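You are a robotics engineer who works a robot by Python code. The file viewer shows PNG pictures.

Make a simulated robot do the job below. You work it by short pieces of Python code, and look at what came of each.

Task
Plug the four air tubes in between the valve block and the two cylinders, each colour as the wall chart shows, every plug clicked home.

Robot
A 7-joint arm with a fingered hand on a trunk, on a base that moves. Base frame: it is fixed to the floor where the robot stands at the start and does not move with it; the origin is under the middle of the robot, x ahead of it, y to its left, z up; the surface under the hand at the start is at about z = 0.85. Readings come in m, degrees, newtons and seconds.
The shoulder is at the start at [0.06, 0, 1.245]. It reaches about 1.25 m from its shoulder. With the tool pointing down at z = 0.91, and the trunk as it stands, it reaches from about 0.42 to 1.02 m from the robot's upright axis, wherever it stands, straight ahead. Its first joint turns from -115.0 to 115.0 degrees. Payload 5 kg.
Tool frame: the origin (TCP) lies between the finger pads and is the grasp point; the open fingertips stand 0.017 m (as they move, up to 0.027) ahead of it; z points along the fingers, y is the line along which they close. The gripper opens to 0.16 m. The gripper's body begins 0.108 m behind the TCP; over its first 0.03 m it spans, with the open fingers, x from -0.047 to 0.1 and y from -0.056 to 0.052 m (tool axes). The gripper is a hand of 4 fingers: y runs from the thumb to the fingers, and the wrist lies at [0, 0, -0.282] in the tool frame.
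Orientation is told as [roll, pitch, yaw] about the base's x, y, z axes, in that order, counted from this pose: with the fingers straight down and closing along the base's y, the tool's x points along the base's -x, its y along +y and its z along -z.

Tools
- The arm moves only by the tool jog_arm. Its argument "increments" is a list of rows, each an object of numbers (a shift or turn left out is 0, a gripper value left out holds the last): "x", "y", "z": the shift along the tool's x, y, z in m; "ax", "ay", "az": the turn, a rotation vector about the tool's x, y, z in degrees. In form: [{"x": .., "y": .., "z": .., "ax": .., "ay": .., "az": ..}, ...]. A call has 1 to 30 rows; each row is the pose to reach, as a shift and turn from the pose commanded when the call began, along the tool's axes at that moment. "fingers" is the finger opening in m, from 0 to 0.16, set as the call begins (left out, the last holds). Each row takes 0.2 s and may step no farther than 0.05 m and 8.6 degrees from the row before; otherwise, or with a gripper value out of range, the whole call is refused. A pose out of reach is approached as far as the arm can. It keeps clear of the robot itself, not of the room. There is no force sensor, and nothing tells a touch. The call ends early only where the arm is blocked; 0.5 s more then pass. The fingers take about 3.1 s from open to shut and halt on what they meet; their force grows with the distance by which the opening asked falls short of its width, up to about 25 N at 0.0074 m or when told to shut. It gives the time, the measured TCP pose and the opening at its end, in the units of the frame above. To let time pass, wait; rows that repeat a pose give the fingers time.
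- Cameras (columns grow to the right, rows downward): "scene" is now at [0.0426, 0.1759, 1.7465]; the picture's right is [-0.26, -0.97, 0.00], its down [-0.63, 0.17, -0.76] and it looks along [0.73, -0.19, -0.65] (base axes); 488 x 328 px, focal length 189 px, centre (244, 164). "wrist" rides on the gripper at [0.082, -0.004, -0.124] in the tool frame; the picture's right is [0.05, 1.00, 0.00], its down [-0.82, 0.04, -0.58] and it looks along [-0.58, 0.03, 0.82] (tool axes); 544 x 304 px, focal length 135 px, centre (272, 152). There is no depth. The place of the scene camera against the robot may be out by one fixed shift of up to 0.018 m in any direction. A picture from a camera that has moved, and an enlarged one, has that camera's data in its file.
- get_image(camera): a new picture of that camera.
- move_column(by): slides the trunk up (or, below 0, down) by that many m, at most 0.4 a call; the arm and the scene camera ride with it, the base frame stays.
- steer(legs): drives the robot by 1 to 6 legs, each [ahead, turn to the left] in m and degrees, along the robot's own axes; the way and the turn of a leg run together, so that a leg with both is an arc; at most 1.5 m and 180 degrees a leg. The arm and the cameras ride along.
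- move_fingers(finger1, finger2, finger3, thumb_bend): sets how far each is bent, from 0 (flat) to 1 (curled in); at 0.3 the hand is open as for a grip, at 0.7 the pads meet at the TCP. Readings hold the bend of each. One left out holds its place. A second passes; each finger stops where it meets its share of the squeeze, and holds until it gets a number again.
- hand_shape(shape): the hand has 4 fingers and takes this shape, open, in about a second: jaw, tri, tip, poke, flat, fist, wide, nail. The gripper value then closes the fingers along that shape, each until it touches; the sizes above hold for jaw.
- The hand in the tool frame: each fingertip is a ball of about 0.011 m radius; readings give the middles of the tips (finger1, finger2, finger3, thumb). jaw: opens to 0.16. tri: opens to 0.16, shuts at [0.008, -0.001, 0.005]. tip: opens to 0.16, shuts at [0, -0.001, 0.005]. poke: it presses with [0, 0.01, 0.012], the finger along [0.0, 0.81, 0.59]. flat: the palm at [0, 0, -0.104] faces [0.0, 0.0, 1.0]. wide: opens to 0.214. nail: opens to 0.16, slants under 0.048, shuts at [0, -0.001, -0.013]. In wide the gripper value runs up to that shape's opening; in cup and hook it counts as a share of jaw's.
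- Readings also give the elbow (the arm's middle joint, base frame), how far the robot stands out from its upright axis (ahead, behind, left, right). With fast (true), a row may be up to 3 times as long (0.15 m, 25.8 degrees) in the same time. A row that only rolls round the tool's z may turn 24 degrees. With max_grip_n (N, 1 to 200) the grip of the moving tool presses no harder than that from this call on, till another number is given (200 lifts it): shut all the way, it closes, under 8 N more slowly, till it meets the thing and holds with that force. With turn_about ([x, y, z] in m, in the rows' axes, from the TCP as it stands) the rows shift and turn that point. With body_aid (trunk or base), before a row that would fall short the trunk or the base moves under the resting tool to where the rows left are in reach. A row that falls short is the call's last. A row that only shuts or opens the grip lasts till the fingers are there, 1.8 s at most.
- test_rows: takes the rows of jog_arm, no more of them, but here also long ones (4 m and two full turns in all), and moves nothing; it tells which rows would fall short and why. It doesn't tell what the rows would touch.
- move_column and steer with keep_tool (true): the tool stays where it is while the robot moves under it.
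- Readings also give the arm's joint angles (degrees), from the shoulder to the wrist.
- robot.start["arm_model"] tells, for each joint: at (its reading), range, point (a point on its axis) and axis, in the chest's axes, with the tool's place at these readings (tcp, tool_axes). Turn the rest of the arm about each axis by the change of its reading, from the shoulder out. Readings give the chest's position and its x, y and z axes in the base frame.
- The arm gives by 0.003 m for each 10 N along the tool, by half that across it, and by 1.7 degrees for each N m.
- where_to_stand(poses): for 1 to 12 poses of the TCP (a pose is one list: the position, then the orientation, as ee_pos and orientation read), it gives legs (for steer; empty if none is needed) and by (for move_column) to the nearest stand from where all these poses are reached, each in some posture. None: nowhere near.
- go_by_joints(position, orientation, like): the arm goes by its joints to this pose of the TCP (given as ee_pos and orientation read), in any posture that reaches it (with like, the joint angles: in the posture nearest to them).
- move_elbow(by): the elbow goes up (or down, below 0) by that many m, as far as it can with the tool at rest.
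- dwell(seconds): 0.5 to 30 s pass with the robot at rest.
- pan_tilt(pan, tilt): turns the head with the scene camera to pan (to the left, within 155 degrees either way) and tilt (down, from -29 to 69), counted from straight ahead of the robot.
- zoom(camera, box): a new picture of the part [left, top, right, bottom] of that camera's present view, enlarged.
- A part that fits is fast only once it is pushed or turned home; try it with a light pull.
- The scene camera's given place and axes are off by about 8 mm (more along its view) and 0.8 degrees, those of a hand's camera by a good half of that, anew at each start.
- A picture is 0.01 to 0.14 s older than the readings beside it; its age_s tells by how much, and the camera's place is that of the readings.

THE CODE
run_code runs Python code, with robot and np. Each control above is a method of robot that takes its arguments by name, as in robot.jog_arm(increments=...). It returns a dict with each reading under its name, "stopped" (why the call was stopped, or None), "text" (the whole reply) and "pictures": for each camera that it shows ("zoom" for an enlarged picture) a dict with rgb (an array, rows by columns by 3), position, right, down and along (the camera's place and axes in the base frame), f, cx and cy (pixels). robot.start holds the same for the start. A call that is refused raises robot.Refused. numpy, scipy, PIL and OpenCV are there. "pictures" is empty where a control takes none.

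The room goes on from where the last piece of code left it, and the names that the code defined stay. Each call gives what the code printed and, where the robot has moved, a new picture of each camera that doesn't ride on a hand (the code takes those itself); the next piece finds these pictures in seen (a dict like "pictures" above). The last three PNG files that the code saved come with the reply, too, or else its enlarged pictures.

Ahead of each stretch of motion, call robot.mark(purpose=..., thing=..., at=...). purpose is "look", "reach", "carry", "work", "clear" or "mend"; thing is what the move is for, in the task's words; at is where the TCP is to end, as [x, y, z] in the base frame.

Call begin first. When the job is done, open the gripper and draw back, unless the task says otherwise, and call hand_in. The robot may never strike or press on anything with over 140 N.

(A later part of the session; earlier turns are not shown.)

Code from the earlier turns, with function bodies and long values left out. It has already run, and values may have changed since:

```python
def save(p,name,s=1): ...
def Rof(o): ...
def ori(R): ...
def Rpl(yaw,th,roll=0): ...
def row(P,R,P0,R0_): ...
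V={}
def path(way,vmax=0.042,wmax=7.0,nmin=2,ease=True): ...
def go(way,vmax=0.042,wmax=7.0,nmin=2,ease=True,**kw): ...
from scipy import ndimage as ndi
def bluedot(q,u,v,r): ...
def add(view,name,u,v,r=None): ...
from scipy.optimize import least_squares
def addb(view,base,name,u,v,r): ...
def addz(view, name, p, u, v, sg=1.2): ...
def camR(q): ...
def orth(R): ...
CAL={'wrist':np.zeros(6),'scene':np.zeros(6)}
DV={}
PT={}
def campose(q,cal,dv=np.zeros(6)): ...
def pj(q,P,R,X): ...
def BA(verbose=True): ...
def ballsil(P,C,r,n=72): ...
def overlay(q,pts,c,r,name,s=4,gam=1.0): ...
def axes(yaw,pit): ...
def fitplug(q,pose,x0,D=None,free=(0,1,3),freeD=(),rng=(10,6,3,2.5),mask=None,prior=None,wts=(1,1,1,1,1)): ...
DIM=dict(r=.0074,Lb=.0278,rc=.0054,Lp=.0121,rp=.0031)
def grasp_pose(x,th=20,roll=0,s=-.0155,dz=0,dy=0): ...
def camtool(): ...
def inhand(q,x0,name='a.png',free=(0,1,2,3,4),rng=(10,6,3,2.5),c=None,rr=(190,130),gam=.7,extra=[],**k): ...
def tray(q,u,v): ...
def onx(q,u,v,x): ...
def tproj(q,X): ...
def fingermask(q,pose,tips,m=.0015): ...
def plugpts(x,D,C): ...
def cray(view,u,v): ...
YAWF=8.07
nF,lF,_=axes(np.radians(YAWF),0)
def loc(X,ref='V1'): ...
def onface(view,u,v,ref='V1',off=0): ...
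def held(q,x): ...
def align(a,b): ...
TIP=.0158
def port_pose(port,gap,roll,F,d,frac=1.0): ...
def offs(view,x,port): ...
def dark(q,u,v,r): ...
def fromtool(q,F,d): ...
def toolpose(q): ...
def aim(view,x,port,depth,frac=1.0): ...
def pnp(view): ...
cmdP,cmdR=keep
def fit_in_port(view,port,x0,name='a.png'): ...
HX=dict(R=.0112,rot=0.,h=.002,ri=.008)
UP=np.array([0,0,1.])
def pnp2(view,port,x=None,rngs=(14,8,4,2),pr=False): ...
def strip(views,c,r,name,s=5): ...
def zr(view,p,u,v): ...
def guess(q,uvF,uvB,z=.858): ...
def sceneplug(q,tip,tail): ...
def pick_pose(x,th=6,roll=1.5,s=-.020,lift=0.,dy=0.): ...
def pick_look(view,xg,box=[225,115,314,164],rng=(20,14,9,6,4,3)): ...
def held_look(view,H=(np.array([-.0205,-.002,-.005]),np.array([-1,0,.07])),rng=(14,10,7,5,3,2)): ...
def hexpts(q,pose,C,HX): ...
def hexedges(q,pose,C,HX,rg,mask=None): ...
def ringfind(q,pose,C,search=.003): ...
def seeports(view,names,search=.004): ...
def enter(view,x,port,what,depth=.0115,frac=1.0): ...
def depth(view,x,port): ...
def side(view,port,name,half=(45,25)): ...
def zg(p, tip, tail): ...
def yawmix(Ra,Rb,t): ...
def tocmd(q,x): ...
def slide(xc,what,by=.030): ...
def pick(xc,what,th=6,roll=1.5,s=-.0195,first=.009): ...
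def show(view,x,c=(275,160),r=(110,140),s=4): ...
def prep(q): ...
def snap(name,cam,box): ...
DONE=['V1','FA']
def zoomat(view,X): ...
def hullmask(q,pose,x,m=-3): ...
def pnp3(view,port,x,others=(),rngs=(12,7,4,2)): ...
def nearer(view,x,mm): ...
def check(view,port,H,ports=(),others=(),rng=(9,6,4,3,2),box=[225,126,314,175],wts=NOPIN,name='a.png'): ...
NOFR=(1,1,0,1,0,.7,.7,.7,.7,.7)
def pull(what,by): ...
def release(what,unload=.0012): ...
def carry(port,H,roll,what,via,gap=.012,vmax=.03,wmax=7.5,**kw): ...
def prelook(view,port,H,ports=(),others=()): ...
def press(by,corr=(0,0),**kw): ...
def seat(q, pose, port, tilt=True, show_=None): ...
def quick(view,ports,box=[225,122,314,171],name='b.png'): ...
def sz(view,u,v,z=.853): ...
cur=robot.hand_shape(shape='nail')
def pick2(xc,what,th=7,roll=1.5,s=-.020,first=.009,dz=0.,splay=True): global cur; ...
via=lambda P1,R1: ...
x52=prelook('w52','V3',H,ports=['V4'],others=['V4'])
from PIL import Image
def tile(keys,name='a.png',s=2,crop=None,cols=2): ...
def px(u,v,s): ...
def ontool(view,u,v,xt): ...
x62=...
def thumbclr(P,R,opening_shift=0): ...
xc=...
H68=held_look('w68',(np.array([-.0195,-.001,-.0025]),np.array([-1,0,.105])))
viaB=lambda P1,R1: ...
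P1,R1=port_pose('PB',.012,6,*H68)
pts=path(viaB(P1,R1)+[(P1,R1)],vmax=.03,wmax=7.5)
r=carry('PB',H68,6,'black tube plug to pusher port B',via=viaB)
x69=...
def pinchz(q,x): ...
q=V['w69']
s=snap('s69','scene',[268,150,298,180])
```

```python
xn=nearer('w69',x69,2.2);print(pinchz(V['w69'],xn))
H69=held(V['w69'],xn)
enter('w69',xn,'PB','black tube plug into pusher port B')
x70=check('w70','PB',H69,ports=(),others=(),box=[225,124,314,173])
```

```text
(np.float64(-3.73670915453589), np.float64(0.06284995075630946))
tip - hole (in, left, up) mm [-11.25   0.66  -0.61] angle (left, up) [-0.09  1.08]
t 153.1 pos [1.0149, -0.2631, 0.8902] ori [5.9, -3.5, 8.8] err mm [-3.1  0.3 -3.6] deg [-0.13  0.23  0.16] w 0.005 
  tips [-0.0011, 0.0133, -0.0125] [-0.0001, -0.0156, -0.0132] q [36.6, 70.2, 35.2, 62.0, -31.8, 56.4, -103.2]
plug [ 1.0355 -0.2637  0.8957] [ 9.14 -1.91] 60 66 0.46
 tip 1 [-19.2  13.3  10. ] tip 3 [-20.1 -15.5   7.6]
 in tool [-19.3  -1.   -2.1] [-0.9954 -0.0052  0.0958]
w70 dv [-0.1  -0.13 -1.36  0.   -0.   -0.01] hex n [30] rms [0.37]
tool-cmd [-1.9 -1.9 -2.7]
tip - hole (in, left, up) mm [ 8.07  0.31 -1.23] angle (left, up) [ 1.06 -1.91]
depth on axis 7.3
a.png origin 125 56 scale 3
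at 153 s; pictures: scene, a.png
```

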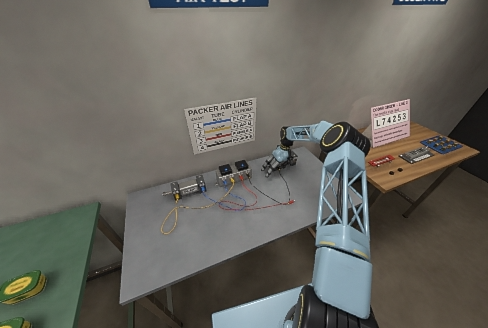

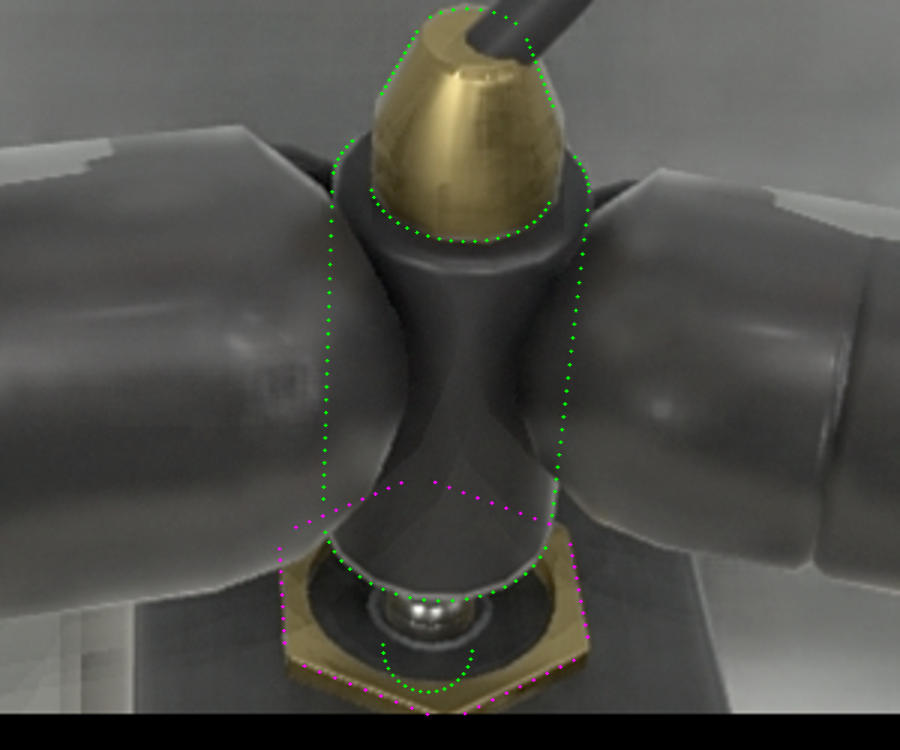

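```python
robot.mark(purpose='work',thing='press black tube plug home in pusher port B',at=list(map(float,cmdP+.014*nF)))
press(.0140,(0,.0004))
snap('w71','wrist',[225,124,314,173])
ks=[k for k in V if k.startswith('w3') or k.startswith('w2')]
for k in ks: print(k,np.round(V[k]['position'],3),V[k]['rgb'].shape)
tile(['w70','w71'],crop=(140,30,410,294),s=2)
print(np.round((V['w71']['position']-np.array(V['w70']['position']))@nF*1e3,1))
```

```text
t 154.7 pos [1.0265, -0.2629, 0.8913] ori [5.8, -3.4, 8.7] err mm [-5.3 -1.5 -2.9] deg [-0.24  0.31  0.06] w 0.0044 
  tips [-0.0002, 0.0128, -0.0115] [-0.0001, -0.0156, -0.0132] q [35.5, 71.4, 35.2, 58.9, -31.6, 57.9, -103.5]
w2 [ 0.714 -0.013  1.037] (900, 1620, 3)
w2b [ 0.714 -0.013  1.037] (660, 780, 3)
w3 [0.728 0.005 0.971] (588, 534, 3)
w20 [0.896 0.034 0.988] (294, 534, 3)
w21 [0.896 0.034 0.988] (294, 534, 3)
w22 [0.699 0.049 0.985] (294, 534, 3)
w23 [0.695 0.057 0.992] (294, 534, 3)
w24 [0.844 0.145 0.987] (396, 534, 3)
w25 [0.864 0.152 0.986] (294, 534, 3)
w26 [0.868 0.152 0.987] (294, 534, 3)
w27 [0.869 0.152 0.987] (294, 534, 3)
w28 [0.874 0.154 0.987] (294, 534, 3)
w29 [0.874 0.154 0.987] (294, 534, 3)
w30 [0.704 0.374 0.989] (294, 534, 3)
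w31 [0.681 0.394 0.974] (294, 534, 3)
w32 [0.694 0.383 0.991] (294, 534, 3)
w33 [0.816 0.345 1.005] (396, 534, 3)
w34 [0.836 0.351 1.004] (294, 534, 3)
w35 [0.845 0.354 1.005] (294, 534, 3)
w36 [0.845 0.351 1.006] (294, 534, 3)
w37 [0.738 0.349 0.987] (294, 534, 3)
w38 [0.74  0.35  0.985] (294, 534, 3)
w39 [ 0.865 -0.025  0.992] (396, 534, 3)
11.1
at 155 s; pictures: scene, a.png
```

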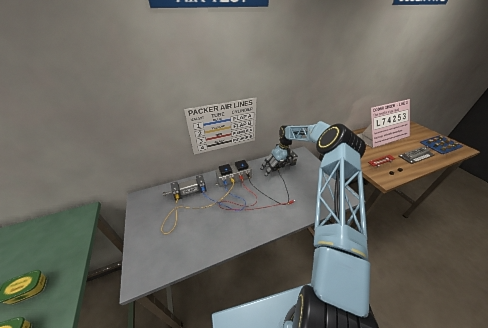

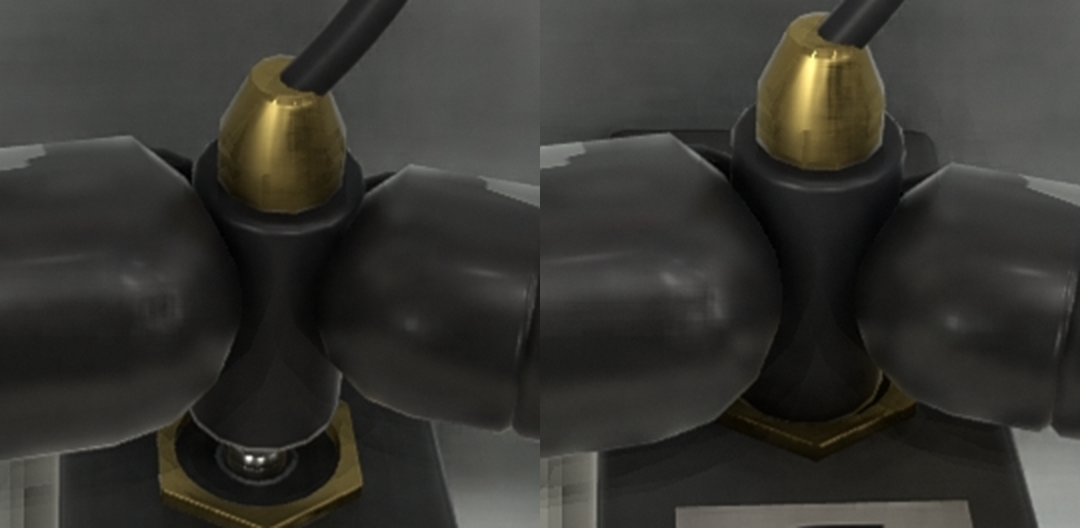

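```python
def tileg(keys,name='a.png',s=2,crop=None,cols=2,g=.6):
    tile(keys,name,s,crop,cols);a=np.array(Image.open(name))/255.;Image.fromarray((a**g*255).astype(np.uint8)).save(name)
for k in ('w26','w27','w28','w29','w35','w36','w71'): print(k,V[k]['cy'],np.round(ori(V[k]['cmdR']),1))
tileg(['w71','w35','w27','w28'],crop=(160,20,390,294),s=2)
```

```text
w26 156.0 [33.  -4.4  6.1]
w27 168.0 [33.  -4.4  6.1]
w28 168.0 [33.  -4.4  6.1]
w29 168.0 [33.  -4.4  6.1]
w35 168.0 [ 6.  -4.8  8.3]
w36 168.0 [ 6.  -4.8  8.3]
w71 168.0 [ 6.  -3.7  8.6]
at 155 s; pictures: a.png
```

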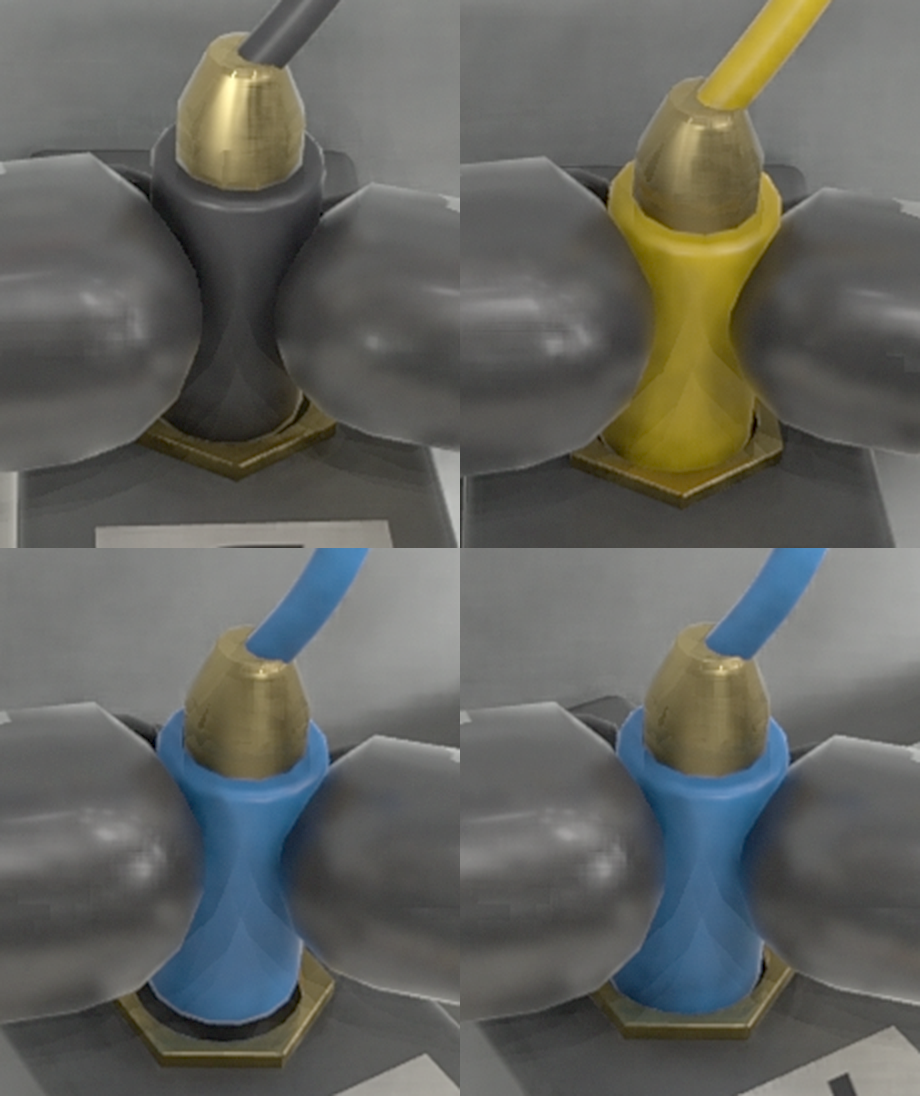

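```python
pull('black tube plug in pusher port B',.0072)
snap('w72','wrist',[225,120,314,169])
tileg(['w71','w72'],crop=(160,20,390,294),s=2)
print(np.round((V['w72']['position']-np.array(V['w71']['position']))@nF*1e3,1))
```

```text
t 155.7 pos [1.0263, -0.2623, 0.8911] ori [5.6, -3.7, 8.7] err mm [ 1.6  0.1 -3.1] deg [-0.39 -0.01  0.04] w 0.0038 
  tips [-0.0002, 0.0128, -0.0115] [0.0001, -0.017, -0.0131] q [35.7, 71.0, 35.2, 59.8, -31.6, 57.2, -103.4]
0.6
at 156 s; pictures: scene, a.png
```

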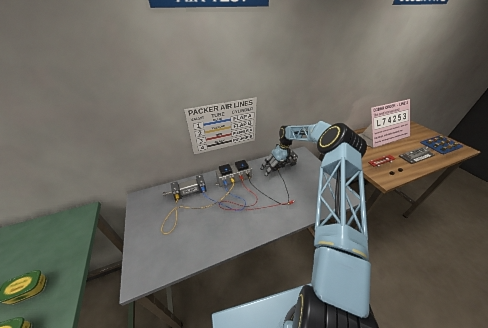

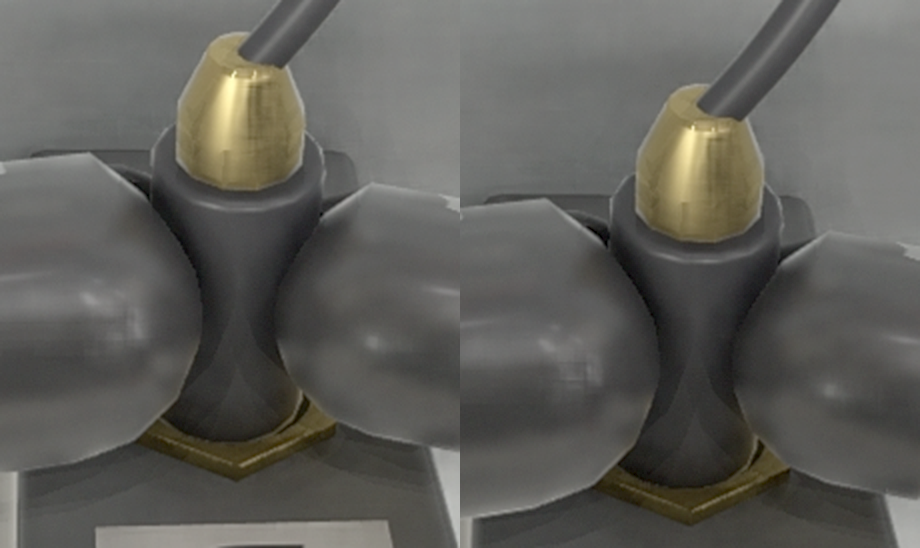

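```python
release('black tube plug in pusher port B',unload=.002)
q=snap('w73','wrist',[225,120,314,169])
def seatview(view,port,name=None):
    q=V[view];ps=campose(q,CAL['wrist'],DV.get(view,np.zeros(6)))
    cs=seat(q,ps,port)
    if name: overlay(q,cs,pj(q,*ps,PT[port]-.012*nF)[0],(150,125),name,3,.6)
Hs=(np.array([-.016,-.001,-.002]),np.array([-1,0,.06]))
r=check('w73','PB',Hs,wts=NOFR,box=[225,120,314,169],rng=(8,6,4,3,2))
seatview('w73','PB','b.png');seatview('w66','V4');seatview('w57','V3')
tileg(['w73'],'c.png',crop=(160,20,390,294),s=3,cols=1)
```

```text
t 157.0 pos [1.0263, -0.2625, 0.8916] ori [5.8, -3.9, 8.8] err mm [-0.4 -0.3 -2.6] deg [-0.16 -0.18  0.15] w 0.0212 
  tips [-0.0004, 0.0225, -0.0112] [-0.0005, -0.0236, -0.0135] q [35.7, 71.0, 35.2, 59.7, -31.5, 57.3, -103.5]
plug [ 1.0437 -0.2629  0.8965] [8.02 3.73] 97 108 0.36
 tip 1 [-15.6  22.7  10.6] tip 3 [-14.9 -23.4   8.1]
 in tool [-15.7  -1.4  -3. ] [-0.9999 -0.0134  0.0009]
w73 dv [-0.47  0.03 -0.12 -0.   -0.    0.  ] hex n [27] rms [0.32]
tool-cmd [ 0.7 -1.6 -1.7]
tip - hole (in, left, up) mm [15.84 -0.15  2.35] angle (left, up) [-0.04  3.73]
depth on axis 17.3
a.png origin 124 67 scale 3
PB hex shift [-0.    0.03] 38 depth 15.81 tilt [0.05 2.57] rear [-27.24  -0.12  -0.48] 91 0.32
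b.png origin 124 62 scale 3
V4 hex shift [-0.12  0.12] 37 depth 17.85 tilt [-2.94  3.17] rear [-25.12   1.71  -1.87] 101 0.34
V3 hex shift [ 0.02 -0.02] 37 depth 17.76 tilt [-1.29  4.05] rear [-25.22   0.54  -2.19] 99 0.32
at 157 s; pictures: scene, a.png, b.png, c.png
```

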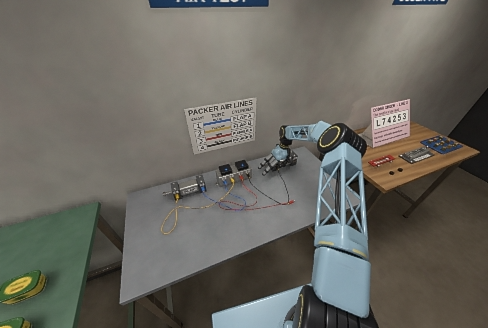

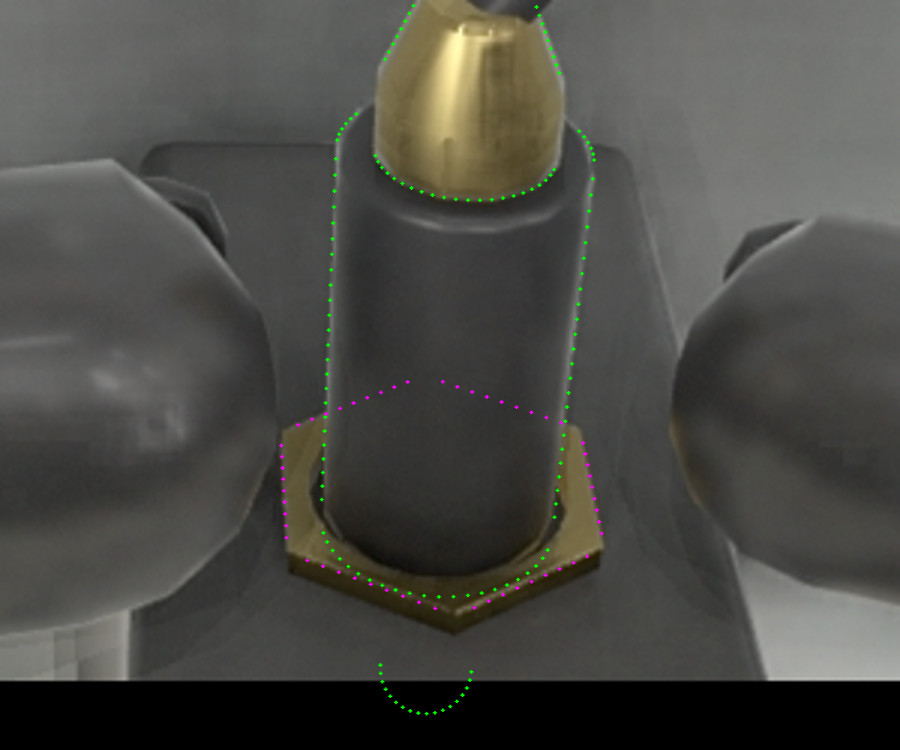

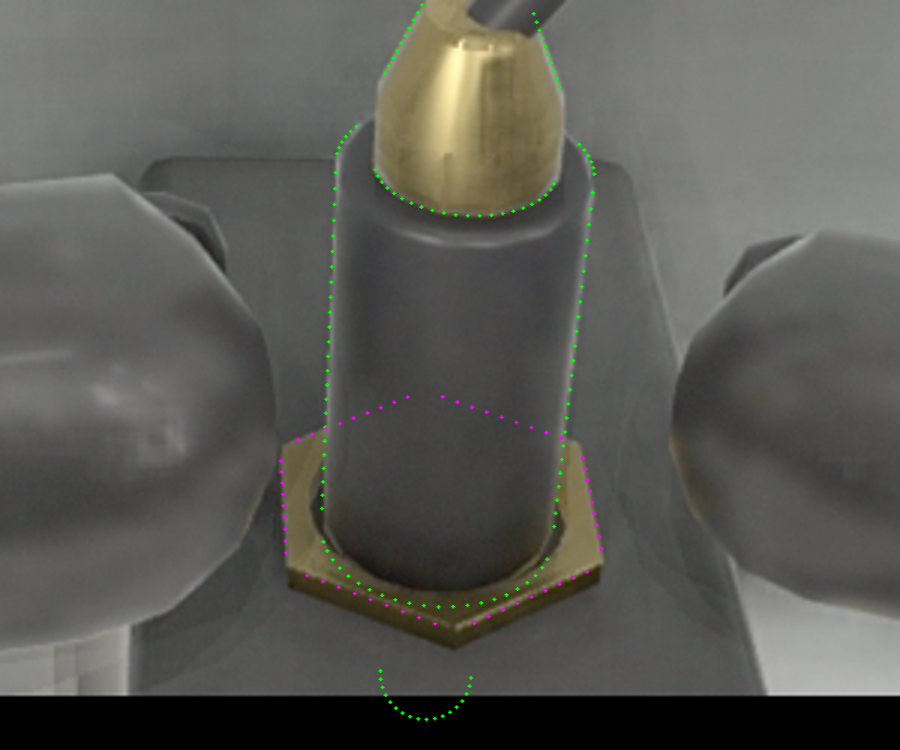

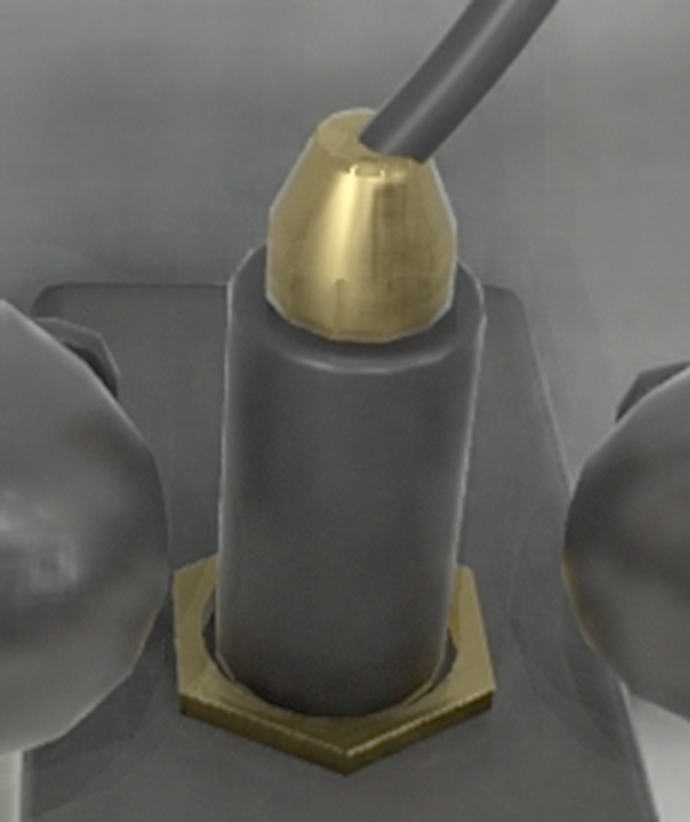

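```python
def standout(view,port,name=None):
    q=V[view];dv=DV.get(view,np.zeros(6));ps=campose(q,CAL['wrist'],dv)
    fm=fingermask(q,campose(q,CAL['wrist']),q['tips'],.0008)
    C=PT[port].copy()
    for rg in(12,8,5,3,2):
        hm=hullmask(q,ps,np.r_[C,np.radians(YAWF),0],-3)
        E,N,W=hexedges(q,ps,C,HX,rg,lambda U:hm(U)*fm(U))
        s=least_squares(lambda z:((np.vstack(hexpts(q,ps,PT[port]+z[0]*lF+z[1]*UP,HX))-E)*N).sum(1)*W,[0,0],x_scale=.001,loss='soft_l1');C=PT[port]+s.x[0]*lF+s.x[1]*UP
    # brass cone mask: its lower boundary (cone base) along the middle
    a=q['rgb'].astype(float)
    out=[]
    for dep in np.arange(11,20,.1):
        x=np.r_[C+(dep/1e3-TIP)*nF,np.radians(YAWF),0]
        cs=[pj(q,*ps,c) for c in plugpts(x,DIM,ps[0])]
        out.append((dep,cs))
    img=ndi.gaussian_filter((a/255.)**.7*255,(.7,.7,0))
    def sc(c):
        t=np.gradient(c,axis=0);t/=np.linalg.norm(t,axis=1)[:,None];n=np.c_[t[:,1],-t[:,0]]
        g=lambda U:np.stack([ndi.map_coordinates(img[...,k],[U[:,1]-.5,U[:,0]-.5],order=1,mode='nearest') for k in range(3)],-1)
        return np.linalg.norm(g(c+.8*n)-g(c-.8*n),axis=1).mean()
    i=3
    S=[sc(cs[i][len(cs[i])//5:-len(cs[i])//5]) for dep,cs in out];j=int(np.argmax(S))
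    print(view,port,'depth %.1f'%out[j][0],'score %.0f'%S[j],'hex',int(W.sum()),np.round(s.x*1e3,1),'w',q['tips'][1][1]-q['tips'][3][1])
    if name: overlay(q,[out[j][1][i],np.vstack(hexpts(q,ps,C,HX))],pj(q,*ps,C-.012*nF)[0],(150,125),name,2,.6)
standout('w73','PB','a.png')
```

```text
w73 PB depth 15.3 score 36 hex 32 [-0.  0.] w 0.0461
a.png origin 124 62 scale 2
at 157 s; pictures: a.png
```

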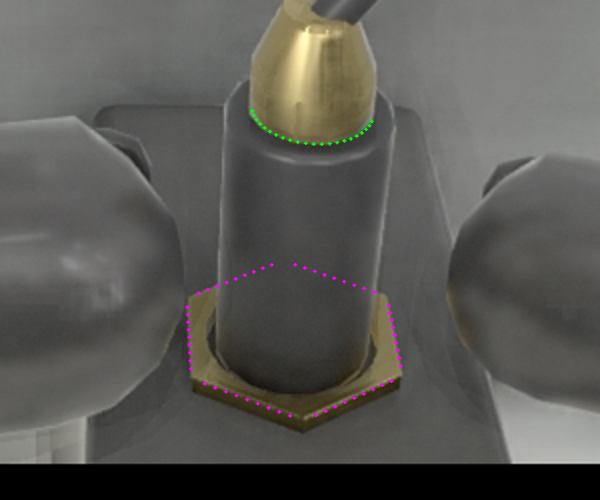

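```python
for v,p in (('w20','V1'),('w21','V1'),('w45','V1'),('w46','V1'),('w47','V1'),('w48','V1'),('w27','FA'),('w28','FA'),('w29','FA'),('w35','FB'),('w36','FB'),('w41','V2'),('w42','V2'),('w54','V3'),('w56','V3'),('w57','V3'),('w64','V4'),('w65','V4'),('w66','V4'),('w71','PB'),('w72','PB'),('w73','PB')):
    try: standout(v,p)
    except Exception as e: print(v,p,repr(e))
```

```text
w20 V1 depth 14.7 score 28 hex 37 [-0.1  0.3] w 0.0286
w21 V1 depth 14.9 score 26 hex 37 [-0.1  0.2] w 0.0286
w45 V1 depth 15.5 score 36 hex 37 [0.5 0.5] w 0.028499999999999998
w46 V1 depth 15.4 score 43 hex 37 [-0.   0.7] w 0.028499999999999998
w47 V1 depth 15.8 score 42 hex 37 [0.3 0.4] w 0.028499999999999998
w48 V1 depth 15.8 score 49 hex 37 [0.2 0.2] w 0.0275
w27 FA depth 12.4 score 34 hex 21 [0. 0.] w 0.028900000000000002
w28 FA depth 16.1 score 38 hex 15 [ 0.2 -0.1] w 0.028900000000000002
w29 FA depth 16.1 score 38 hex 16 [-0.  0.] w 0.029400000000000003
w35 FB depth 16.1 score 27 hex 17 [ 0. -0.] w 0.0284
w36 FB depth 16.4 score 45 hex 17 [ 0. -0.] w 0.0297
w41 V2 depth 16.6 score 37 hex 16 [-0. -0.] w 0.0299
w42 V2 depth 16.5 score 40 hex 16 [ 0. -0.] w 0.0299
w54 V3 depth 17.0 score 20 hex 14 [-0.4  0.1] w 0.0296
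w56 V3 depth 17.4 score 22 hex 15 [0.5 0.1] w 0.0297
w57 V3 depth 16.7 score 20 hex 37 [ 0. -0.] w 0.046700000000000005
w64 V4 depth 15.5 score 31 hex 15 [0.1 0.1] w 0.0286
w65 V4 depth 15.7 score 30 hex 16 [-1.4  0.4] w 0.0286
w66 V4 depth 15.6 score 35 hex 36 [-0.1  0.1] w 0.046200000000000005
w71 PB depth 17.4 score 28 hex 13 [-0.   0.7] w 0.0284
w72 PB depth 16.2 score 29 hex 14 [-0.6  1.2] w 0.0298
w73 PB depth 15.3 score 36 hex 32 [-0.  0.] w 0.0461
at 157 s; pictures: none, as the robot has not moved
```

```python
print(DIM,HX,TIP)
from PIL import ImageDraw
def rimview(view,port,deps=(14,16),s=6):
    q=V[view];ps=campose(q,CAL['wrist'],DV.get(view,np.zeros(6)));C=PT[port]
    c=pj(q,*ps,C)[0];x0,y0=int(c[0]-60),int(c[1]-40)
    a=(q['rgb'][y0:y0+90,x0:x0+120]/255.);a=np.clip(a/np.percentile(a,98),0,1)**.6
    im=Image.fromarray((a*255).astype(np.uint8)).resize((a.shape[1]*s,a.shape[0]*s),Image.BICUBIC);im2=im.copy();dr=ImageDraw.Draw(im2)
    t=np.linspace(0,2*np.pi,60)
    for dep,col in zip(deps,('red','lime','cyan')):
        P=C+(dep/1e3-TIP)*nF+DIM['r']*(np.outer(np.cos(t),lF)+np.outer(np.sin(t),UP))
        for u,v in pj(q,*ps,P):
            u=(u-x0)*s;v=(v-y0)*s;dr.ellipse([u-1.5,v-1.5,u+1.5,v+1.5],fill=col)
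    return im,im2
o=Image.new('RGB',(1440,1620))
for i,(v,p) in enumerate((('w73','PB'),('w66','V4'),('w57','V3'))):
    a,b=rimview(v,p);o.paste(a,(0,540*i));o.paste(b,(720,540*i))
o.save('a.png')
```

```text
{'r': 0.00745, 'Lb': 0.0273, 'rc': 0.00526, 'Lp': 0.0127, 'rp': 0.00307, 'Lc': 0.0101, 'rt': 0.00305, 'Lk': 0.0046, 'rb': 0.0069} {'R': 0.0115, 'rot': 0.5235987755982988, 'h': 0.00147, 'ri': 0.008} 0.0158
at 157 s; pictures: a.png
```

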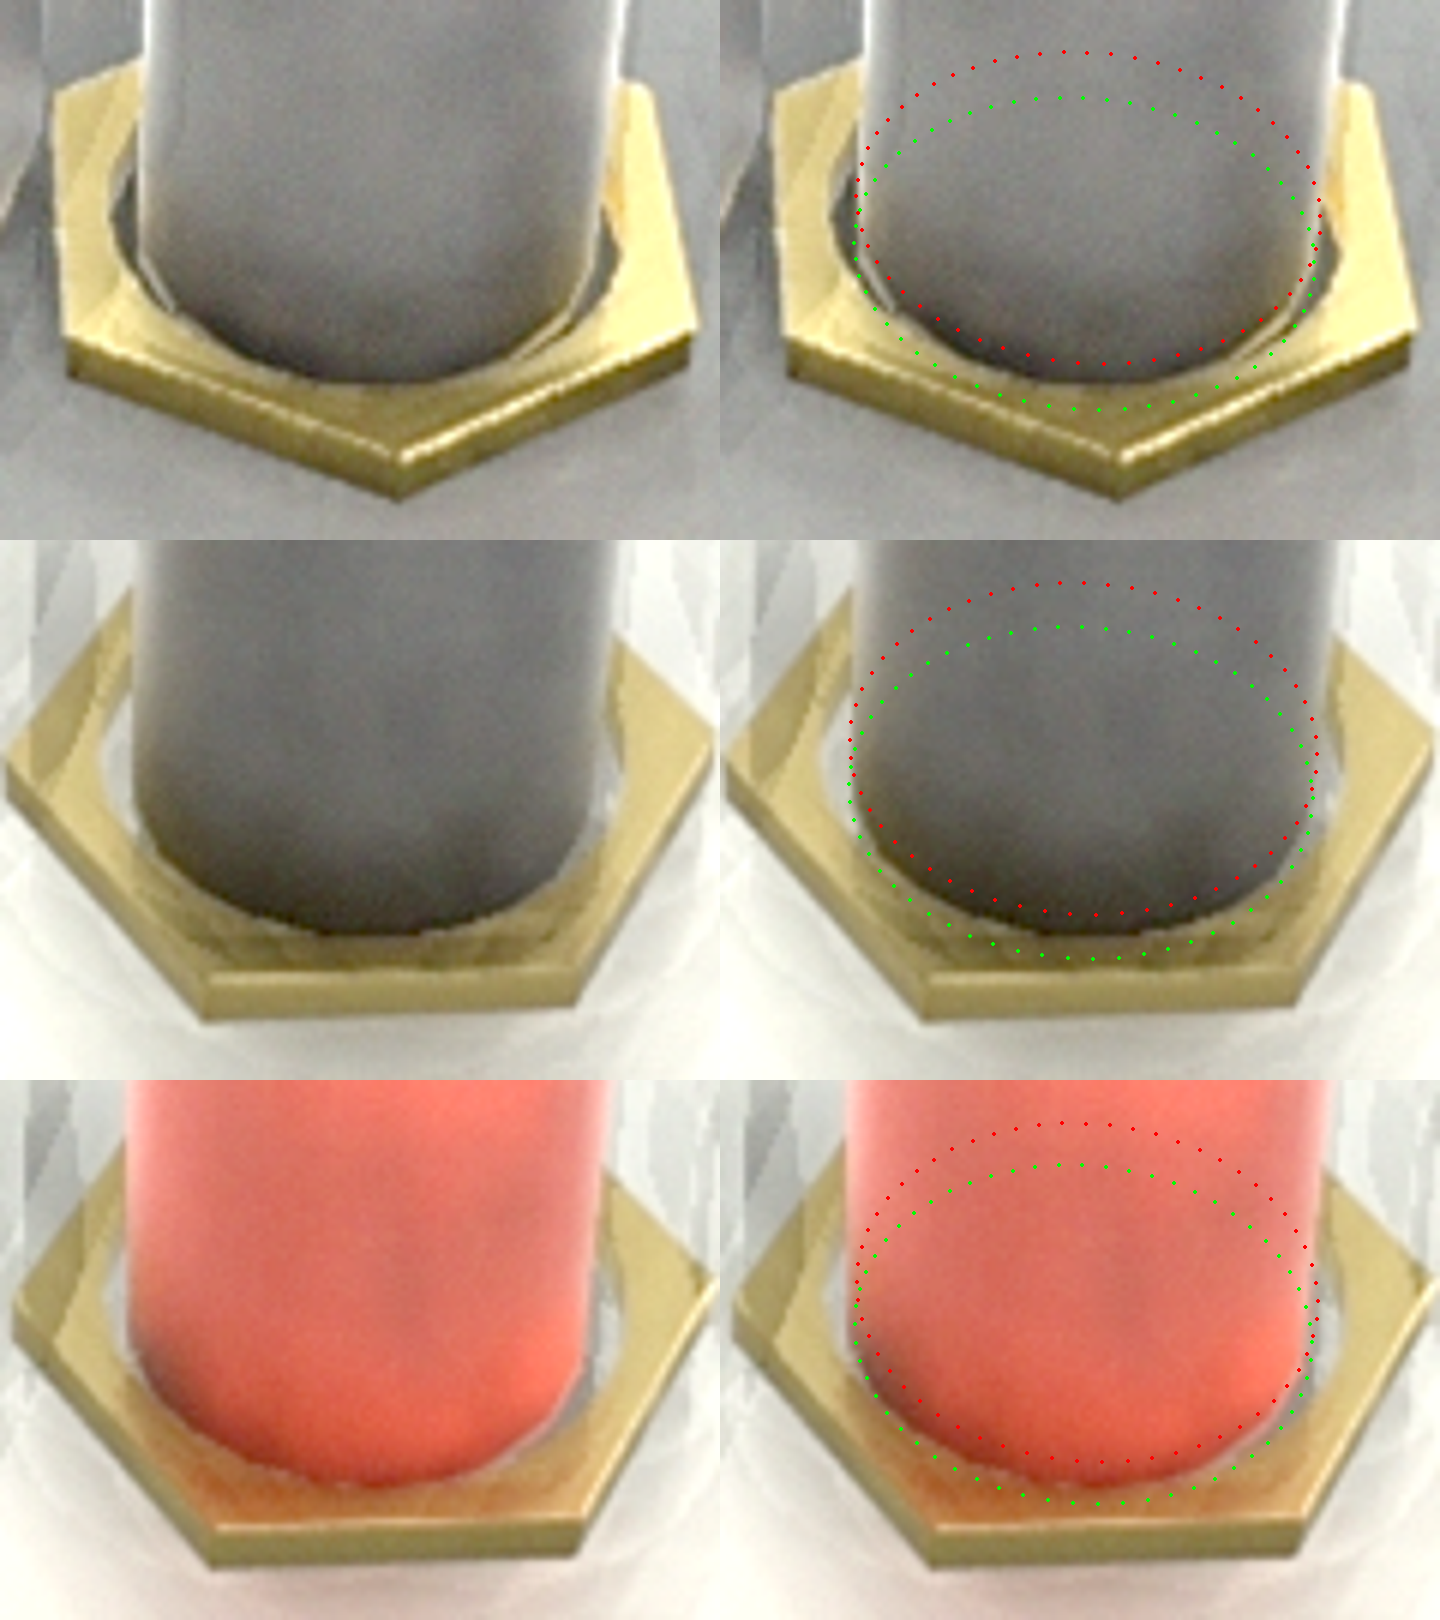

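```python
DONE.append('PB')
q=snap('s74','scene',[270,180,310,214]); save(q,'a.png',4)
q=snap('s74b','scene',[200,140,340,234]); save(q,'b.png',2)
```

```text
at 157 s; pictures: a.png, b.png
```

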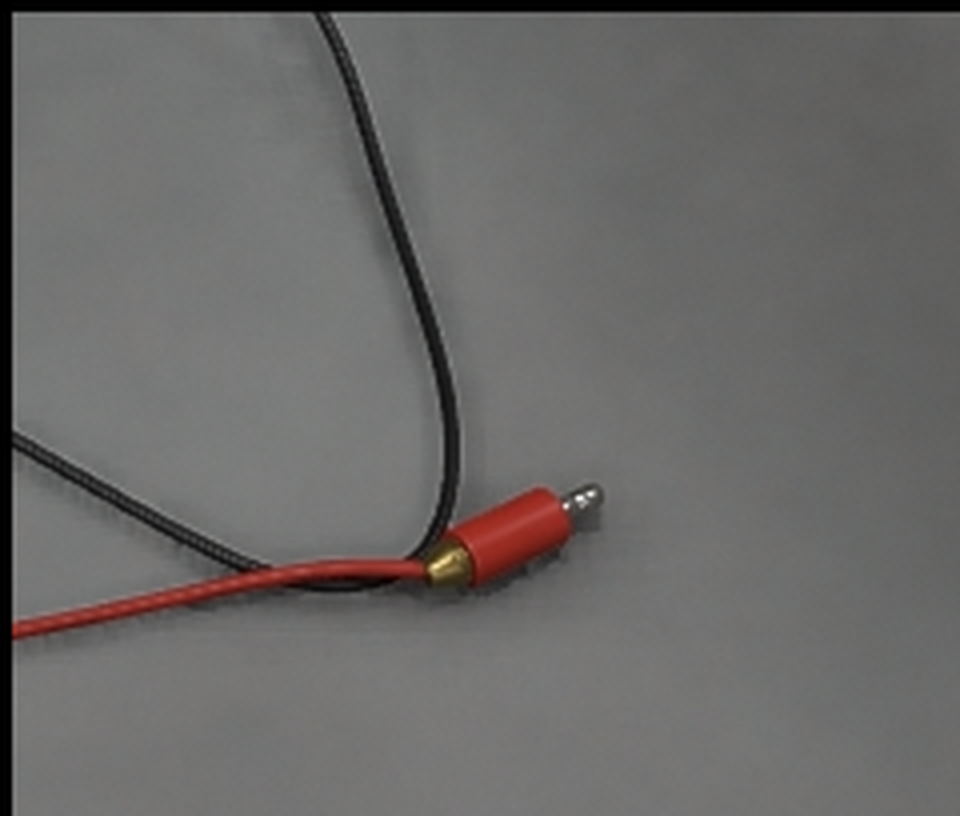

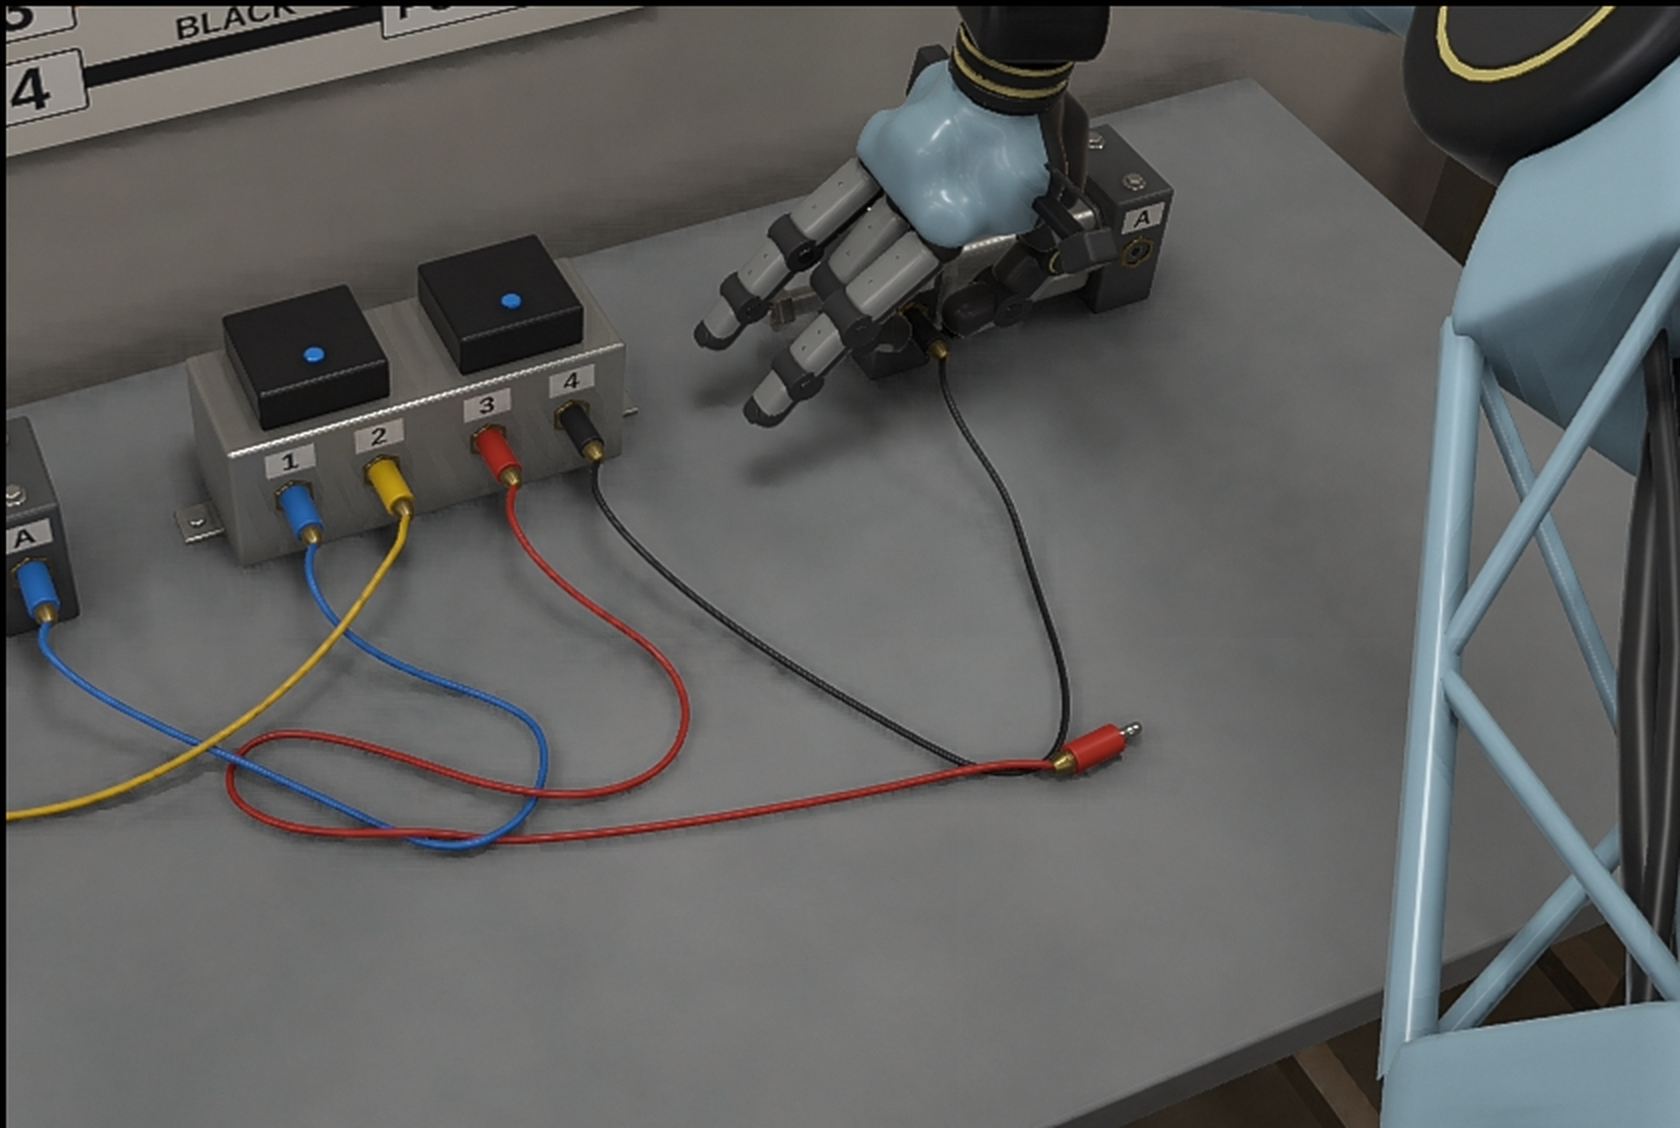

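```python
xr=sceneplug(V['s74'],px(604,490,4),px(427,571,4))
d,l,u=axes(xr[3],0)
for (a,b) in ((270,578),(340,586),(400,565),(425,548),(443,520),(452,470),(448,400),(428,320),(380,170),(322,15)):
    p=sz('s74',*px(a,b,4),z=.852);v=p-xr[:3];print((a,b),np.round(p[:2],4),'s,l',np.round([v@d*1e3,v@l*1e3],1))
# red tube length
pts=[(513,487),(512,520),(545,570),(600,608),(660,655),(686,710),(660,770),(580,795),(500,787),(400,757),(320,735),(260,738),(230,780),(260,818),(330,832),(430,833),(540,838),(700,820),(850,795),(980,766),(1052,764)]
P=np.array([sz('s74b',*px(a,b,2),z=.852+(.043 if i==0 else .028 if i==1 else .012 if i==2 else 0)) for i,(a,b) in enumerate(pts)])
print(np.round(P[:,:2],3).tolist(),np.linalg.norm(np.diff(P,axis=0),axis=1).sum())
bl=[(44,622),(50,660),(130,715),(235,760),(350,810),(440,846),(510,830),(544,770),(520,712),(440,683),(350,635),(310,575),(312,542)]
Pb=np.array([sz('s74b',*px(a,b,2),z=.852+({0:.043,1:.025,2:.005,12:.043,11:.028,10:.008}.get(i,0))) for i,(a,b) in enumerate(bl)])
print(np.round(Pb[:,:2],3).tolist(),np.linalg.norm(np.diff(Pb,axis=0),axis=1).sum())
```

```text
scene plug [ 0.771  -0.2655  0.858 ] -77.24573045230413
(270, 578) [ 0.7742 -0.1946] s,l [-68.5  18.8]
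(340, 586) [ 0.7678 -0.2099] s,l [-55.    9.2]
(400, 565) [ 0.77   -0.2264] s,l [-38.4   7.7]
(425, 548) [ 0.7732 -0.2343] s,l [-29.9   9. ]
(443, 520) [ 0.7799 -0.2421] s,l [-20.9  13.8]
(452, 470) [ 0.7934 -0.2506] s,l [-9.6 25.2]
(448, 400) [ 0.8139 -0.2588] s,l [ 2.9 43.3]
(428, 320) [ 0.839  -0.2648] s,l [14.3 66.5]
(380, 170) [ 0.8892 -0.2737] s,l [ 34.1 113.5]
(322, 15) [ 0.9453 -0.2815] s,l [ 54.  166.6]
[[0.971, -0.015], [0.962, -0.012], [0.938, -0.024], [0.916, -0.047], [0.879, -0.068], [0.842, -0.071], [0.811, -0.048], [0.806, -0.007], [0.82, 0.029], [0.849, 0.072], [0.872, 0.107], [0.878, 0.136], [0.856, 0.153], [0.831, 0.143], [0.815, 0.113], [0.803, 0.067], [0.788, 0.018], [0.779, -0.058], [0.775, -0.131], [0.775, -0.198], [0.768, -0.232]] 0.8427599037261024
[[0.939, 0.228], [0.93, 0.229], [0.903, 0.195], [0.867, 0.149], [0.825, 0.101], [0.795, 0.064], [0.795, 0.03], [0.825, 0.006], [0.862, 0.009], [0.889, 0.043], [0.924, 0.082], [0.951, 0.096], [0.959, 0.093]] 0.4968218870160885
at 157 s; pictures: none, as the robot has not moved
```

```python
Ph,Rh=pick_pose(xr,lift=.022)
p1=cmdP-.01*nF-.018*cmdR[:,2]; p2=cmdP-.055*nF+[0,0,.045]
way=[(p1,cmdR),(p2,Rpl(4,4.5,5)),(np.array([.865,-.257,.95]),Rpl(-38,5.5,3)),(Ph+[.008,0,.03],Rpl(-73,6,1.7)),(Ph,Rh)]
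r=robot.test_rows(increments=[row(P,R,cmdP,cmdR) for P,R in path(way,vmax=.04,wmax=7.5)]);print(r['text'])
if r['text'].startswith('every row'):
    robot.mark(purpose='reach',thing='red tube plug (other end)',at=list(map(float,Ph)))
    go(way,vmax=.04,wmax=7.5)
    xc=pick_look('w75',xr)
    Image.fromarray(V['w75']['full']).resize((1088,608),Image.LANCZOS).save('c.png')
```

```text
every row is in reach
fingertips at the last pose, as now bent (base frame): [[0.876, -0.192, 0.881], [0.789, -0.241, 0.884], [0.888, -0.25, 0.886], [0.744, -0.251, 0.885]]
t 160.1 pos [0.7675, -0.247, 0.8715] ori [1.5, -5.8, -77.6] err mm [-1.4 -0.1 -1.4] deg [ 0.19  0.05 -0.2 ] w 0.0223 
  tips [-0.0004, 0.0225, -0.0112] [-0.0005, -0.0236, -0.0135] q [22.9, 46.0, 2.0, 111.4, -17.3, 18.9, -17.8]
plug [ 0.7676 -0.2661  0.858 ] [-76.63   0.  ] 124 146 0.59
 tip 1 [-17.   25.3  26.3] tip 3 [-17.8 -20.8  27.5]
 in tool [-15.1  -3.2  16.2] [-0.9946  0.0137  0.1027]
plug [ 0.7678 -0.2667  0.8572] [-76.55   0.  ] 129 145 0.49
 tip 1 [-17.6  25.3  27.1] tip 3 [-18.4 -20.9  28.3]
 in tool [-15.6  -3.2  17. ] [-0.9946  0.0152  0.1027]
a.png origin 74 27 scale 3
in cmd frame [ 0.77   -0.2643  0.8576] -76.376022391978
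at 160 s; pictures: scene, a.png, c.png
```

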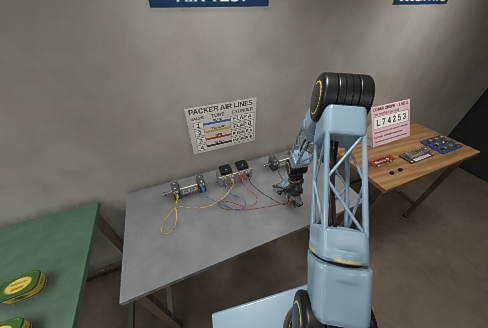

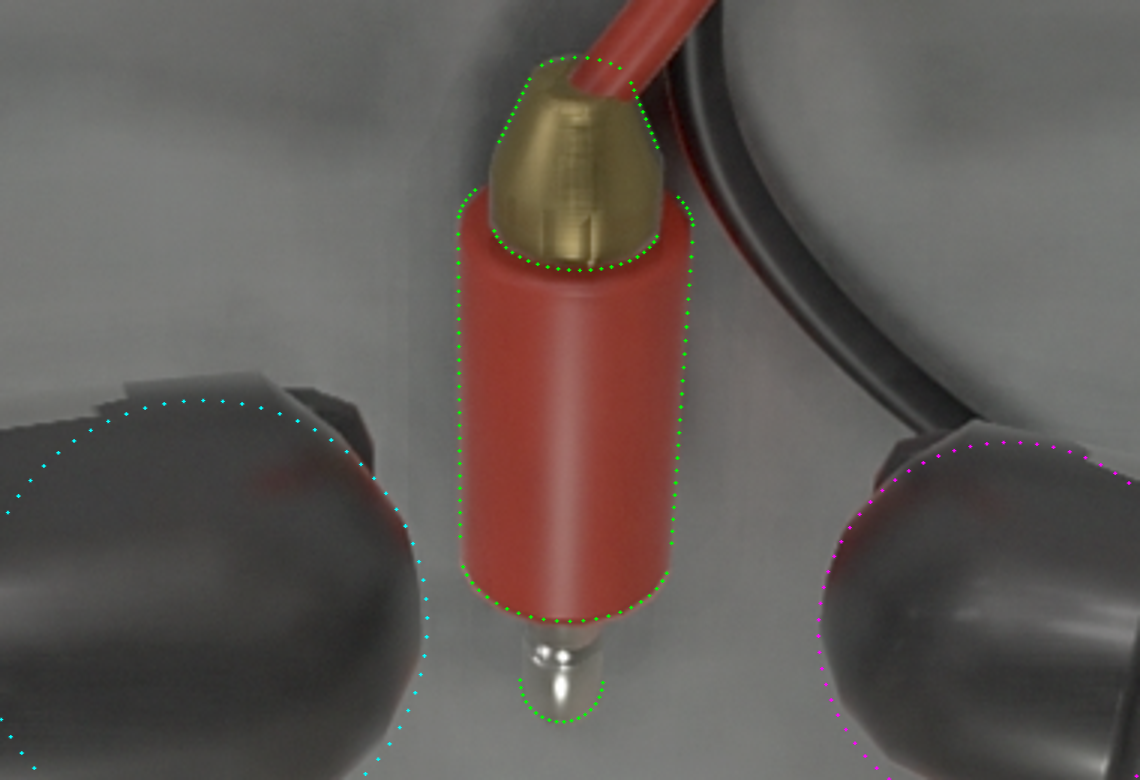

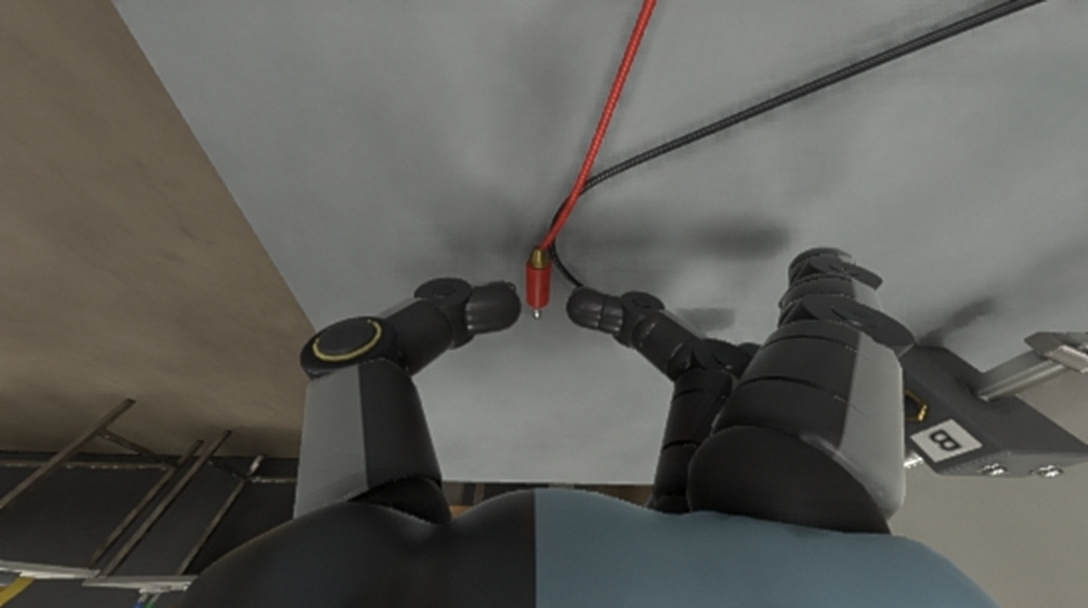

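```python
slide(xc,'red tube plug (other end)',by=.034)
q=snap('w76','wrist',[245,122,334,171])
x=inhand(q,fromtool(q,[-.0195,.007,.003],[-1,-.07,.105]),free=(0,1,3),name=None,rng=(20,14,9,6,4,3))
x=inhand(q,x,free=(0,1,2,3),rng=(2.5,2))
xc=tocmd(q,x)
Image.fromarray(q['full']).resize((1088,608),Image.LANCZOS).save('c.png')
```

```text
t 161.6 pos [0.7353, -0.2548, 0.8598] ori [1.4, -6.0, -76.7] err mm [ 0.6 -1.1 -0.3] deg [-0.03  0.1  -0.18] w 0.0223 
  tips [-0.0004, 0.0225, -0.0112] [-0.0005, -0.0236, -0.0135] q [24.2, 45.8, 1.1, 115.4, -18.5, 14.9, -19.0]
plug [ 0.7486 -0.2716  0.8594] [-68.84  -0.19] 28 69 0.55
 tip 1 [-17.5  14.1  12.5] tip 3 [-24.  -31.6  13.7]
 in tool [-18.3  10.7   3. ] [-0.9847  0.1363  0.1082]
plug [ 0.7484 -0.2702  0.8614] [-68.4   -0.19] 35 67 0.64
 tip 1 [-16.1  13.9  10.5] tip 3 [-22.8 -31.7  11.7]
 in tool [-17.1  10.8   0.9] [-0.9837  0.1438  0.1083]
a.png origin 17 41 scale 3
in cmd frame [ 0.7492 -0.2678  0.8613] -68.10301833697275
at 162 s; pictures: scene, a.png, c.png
```

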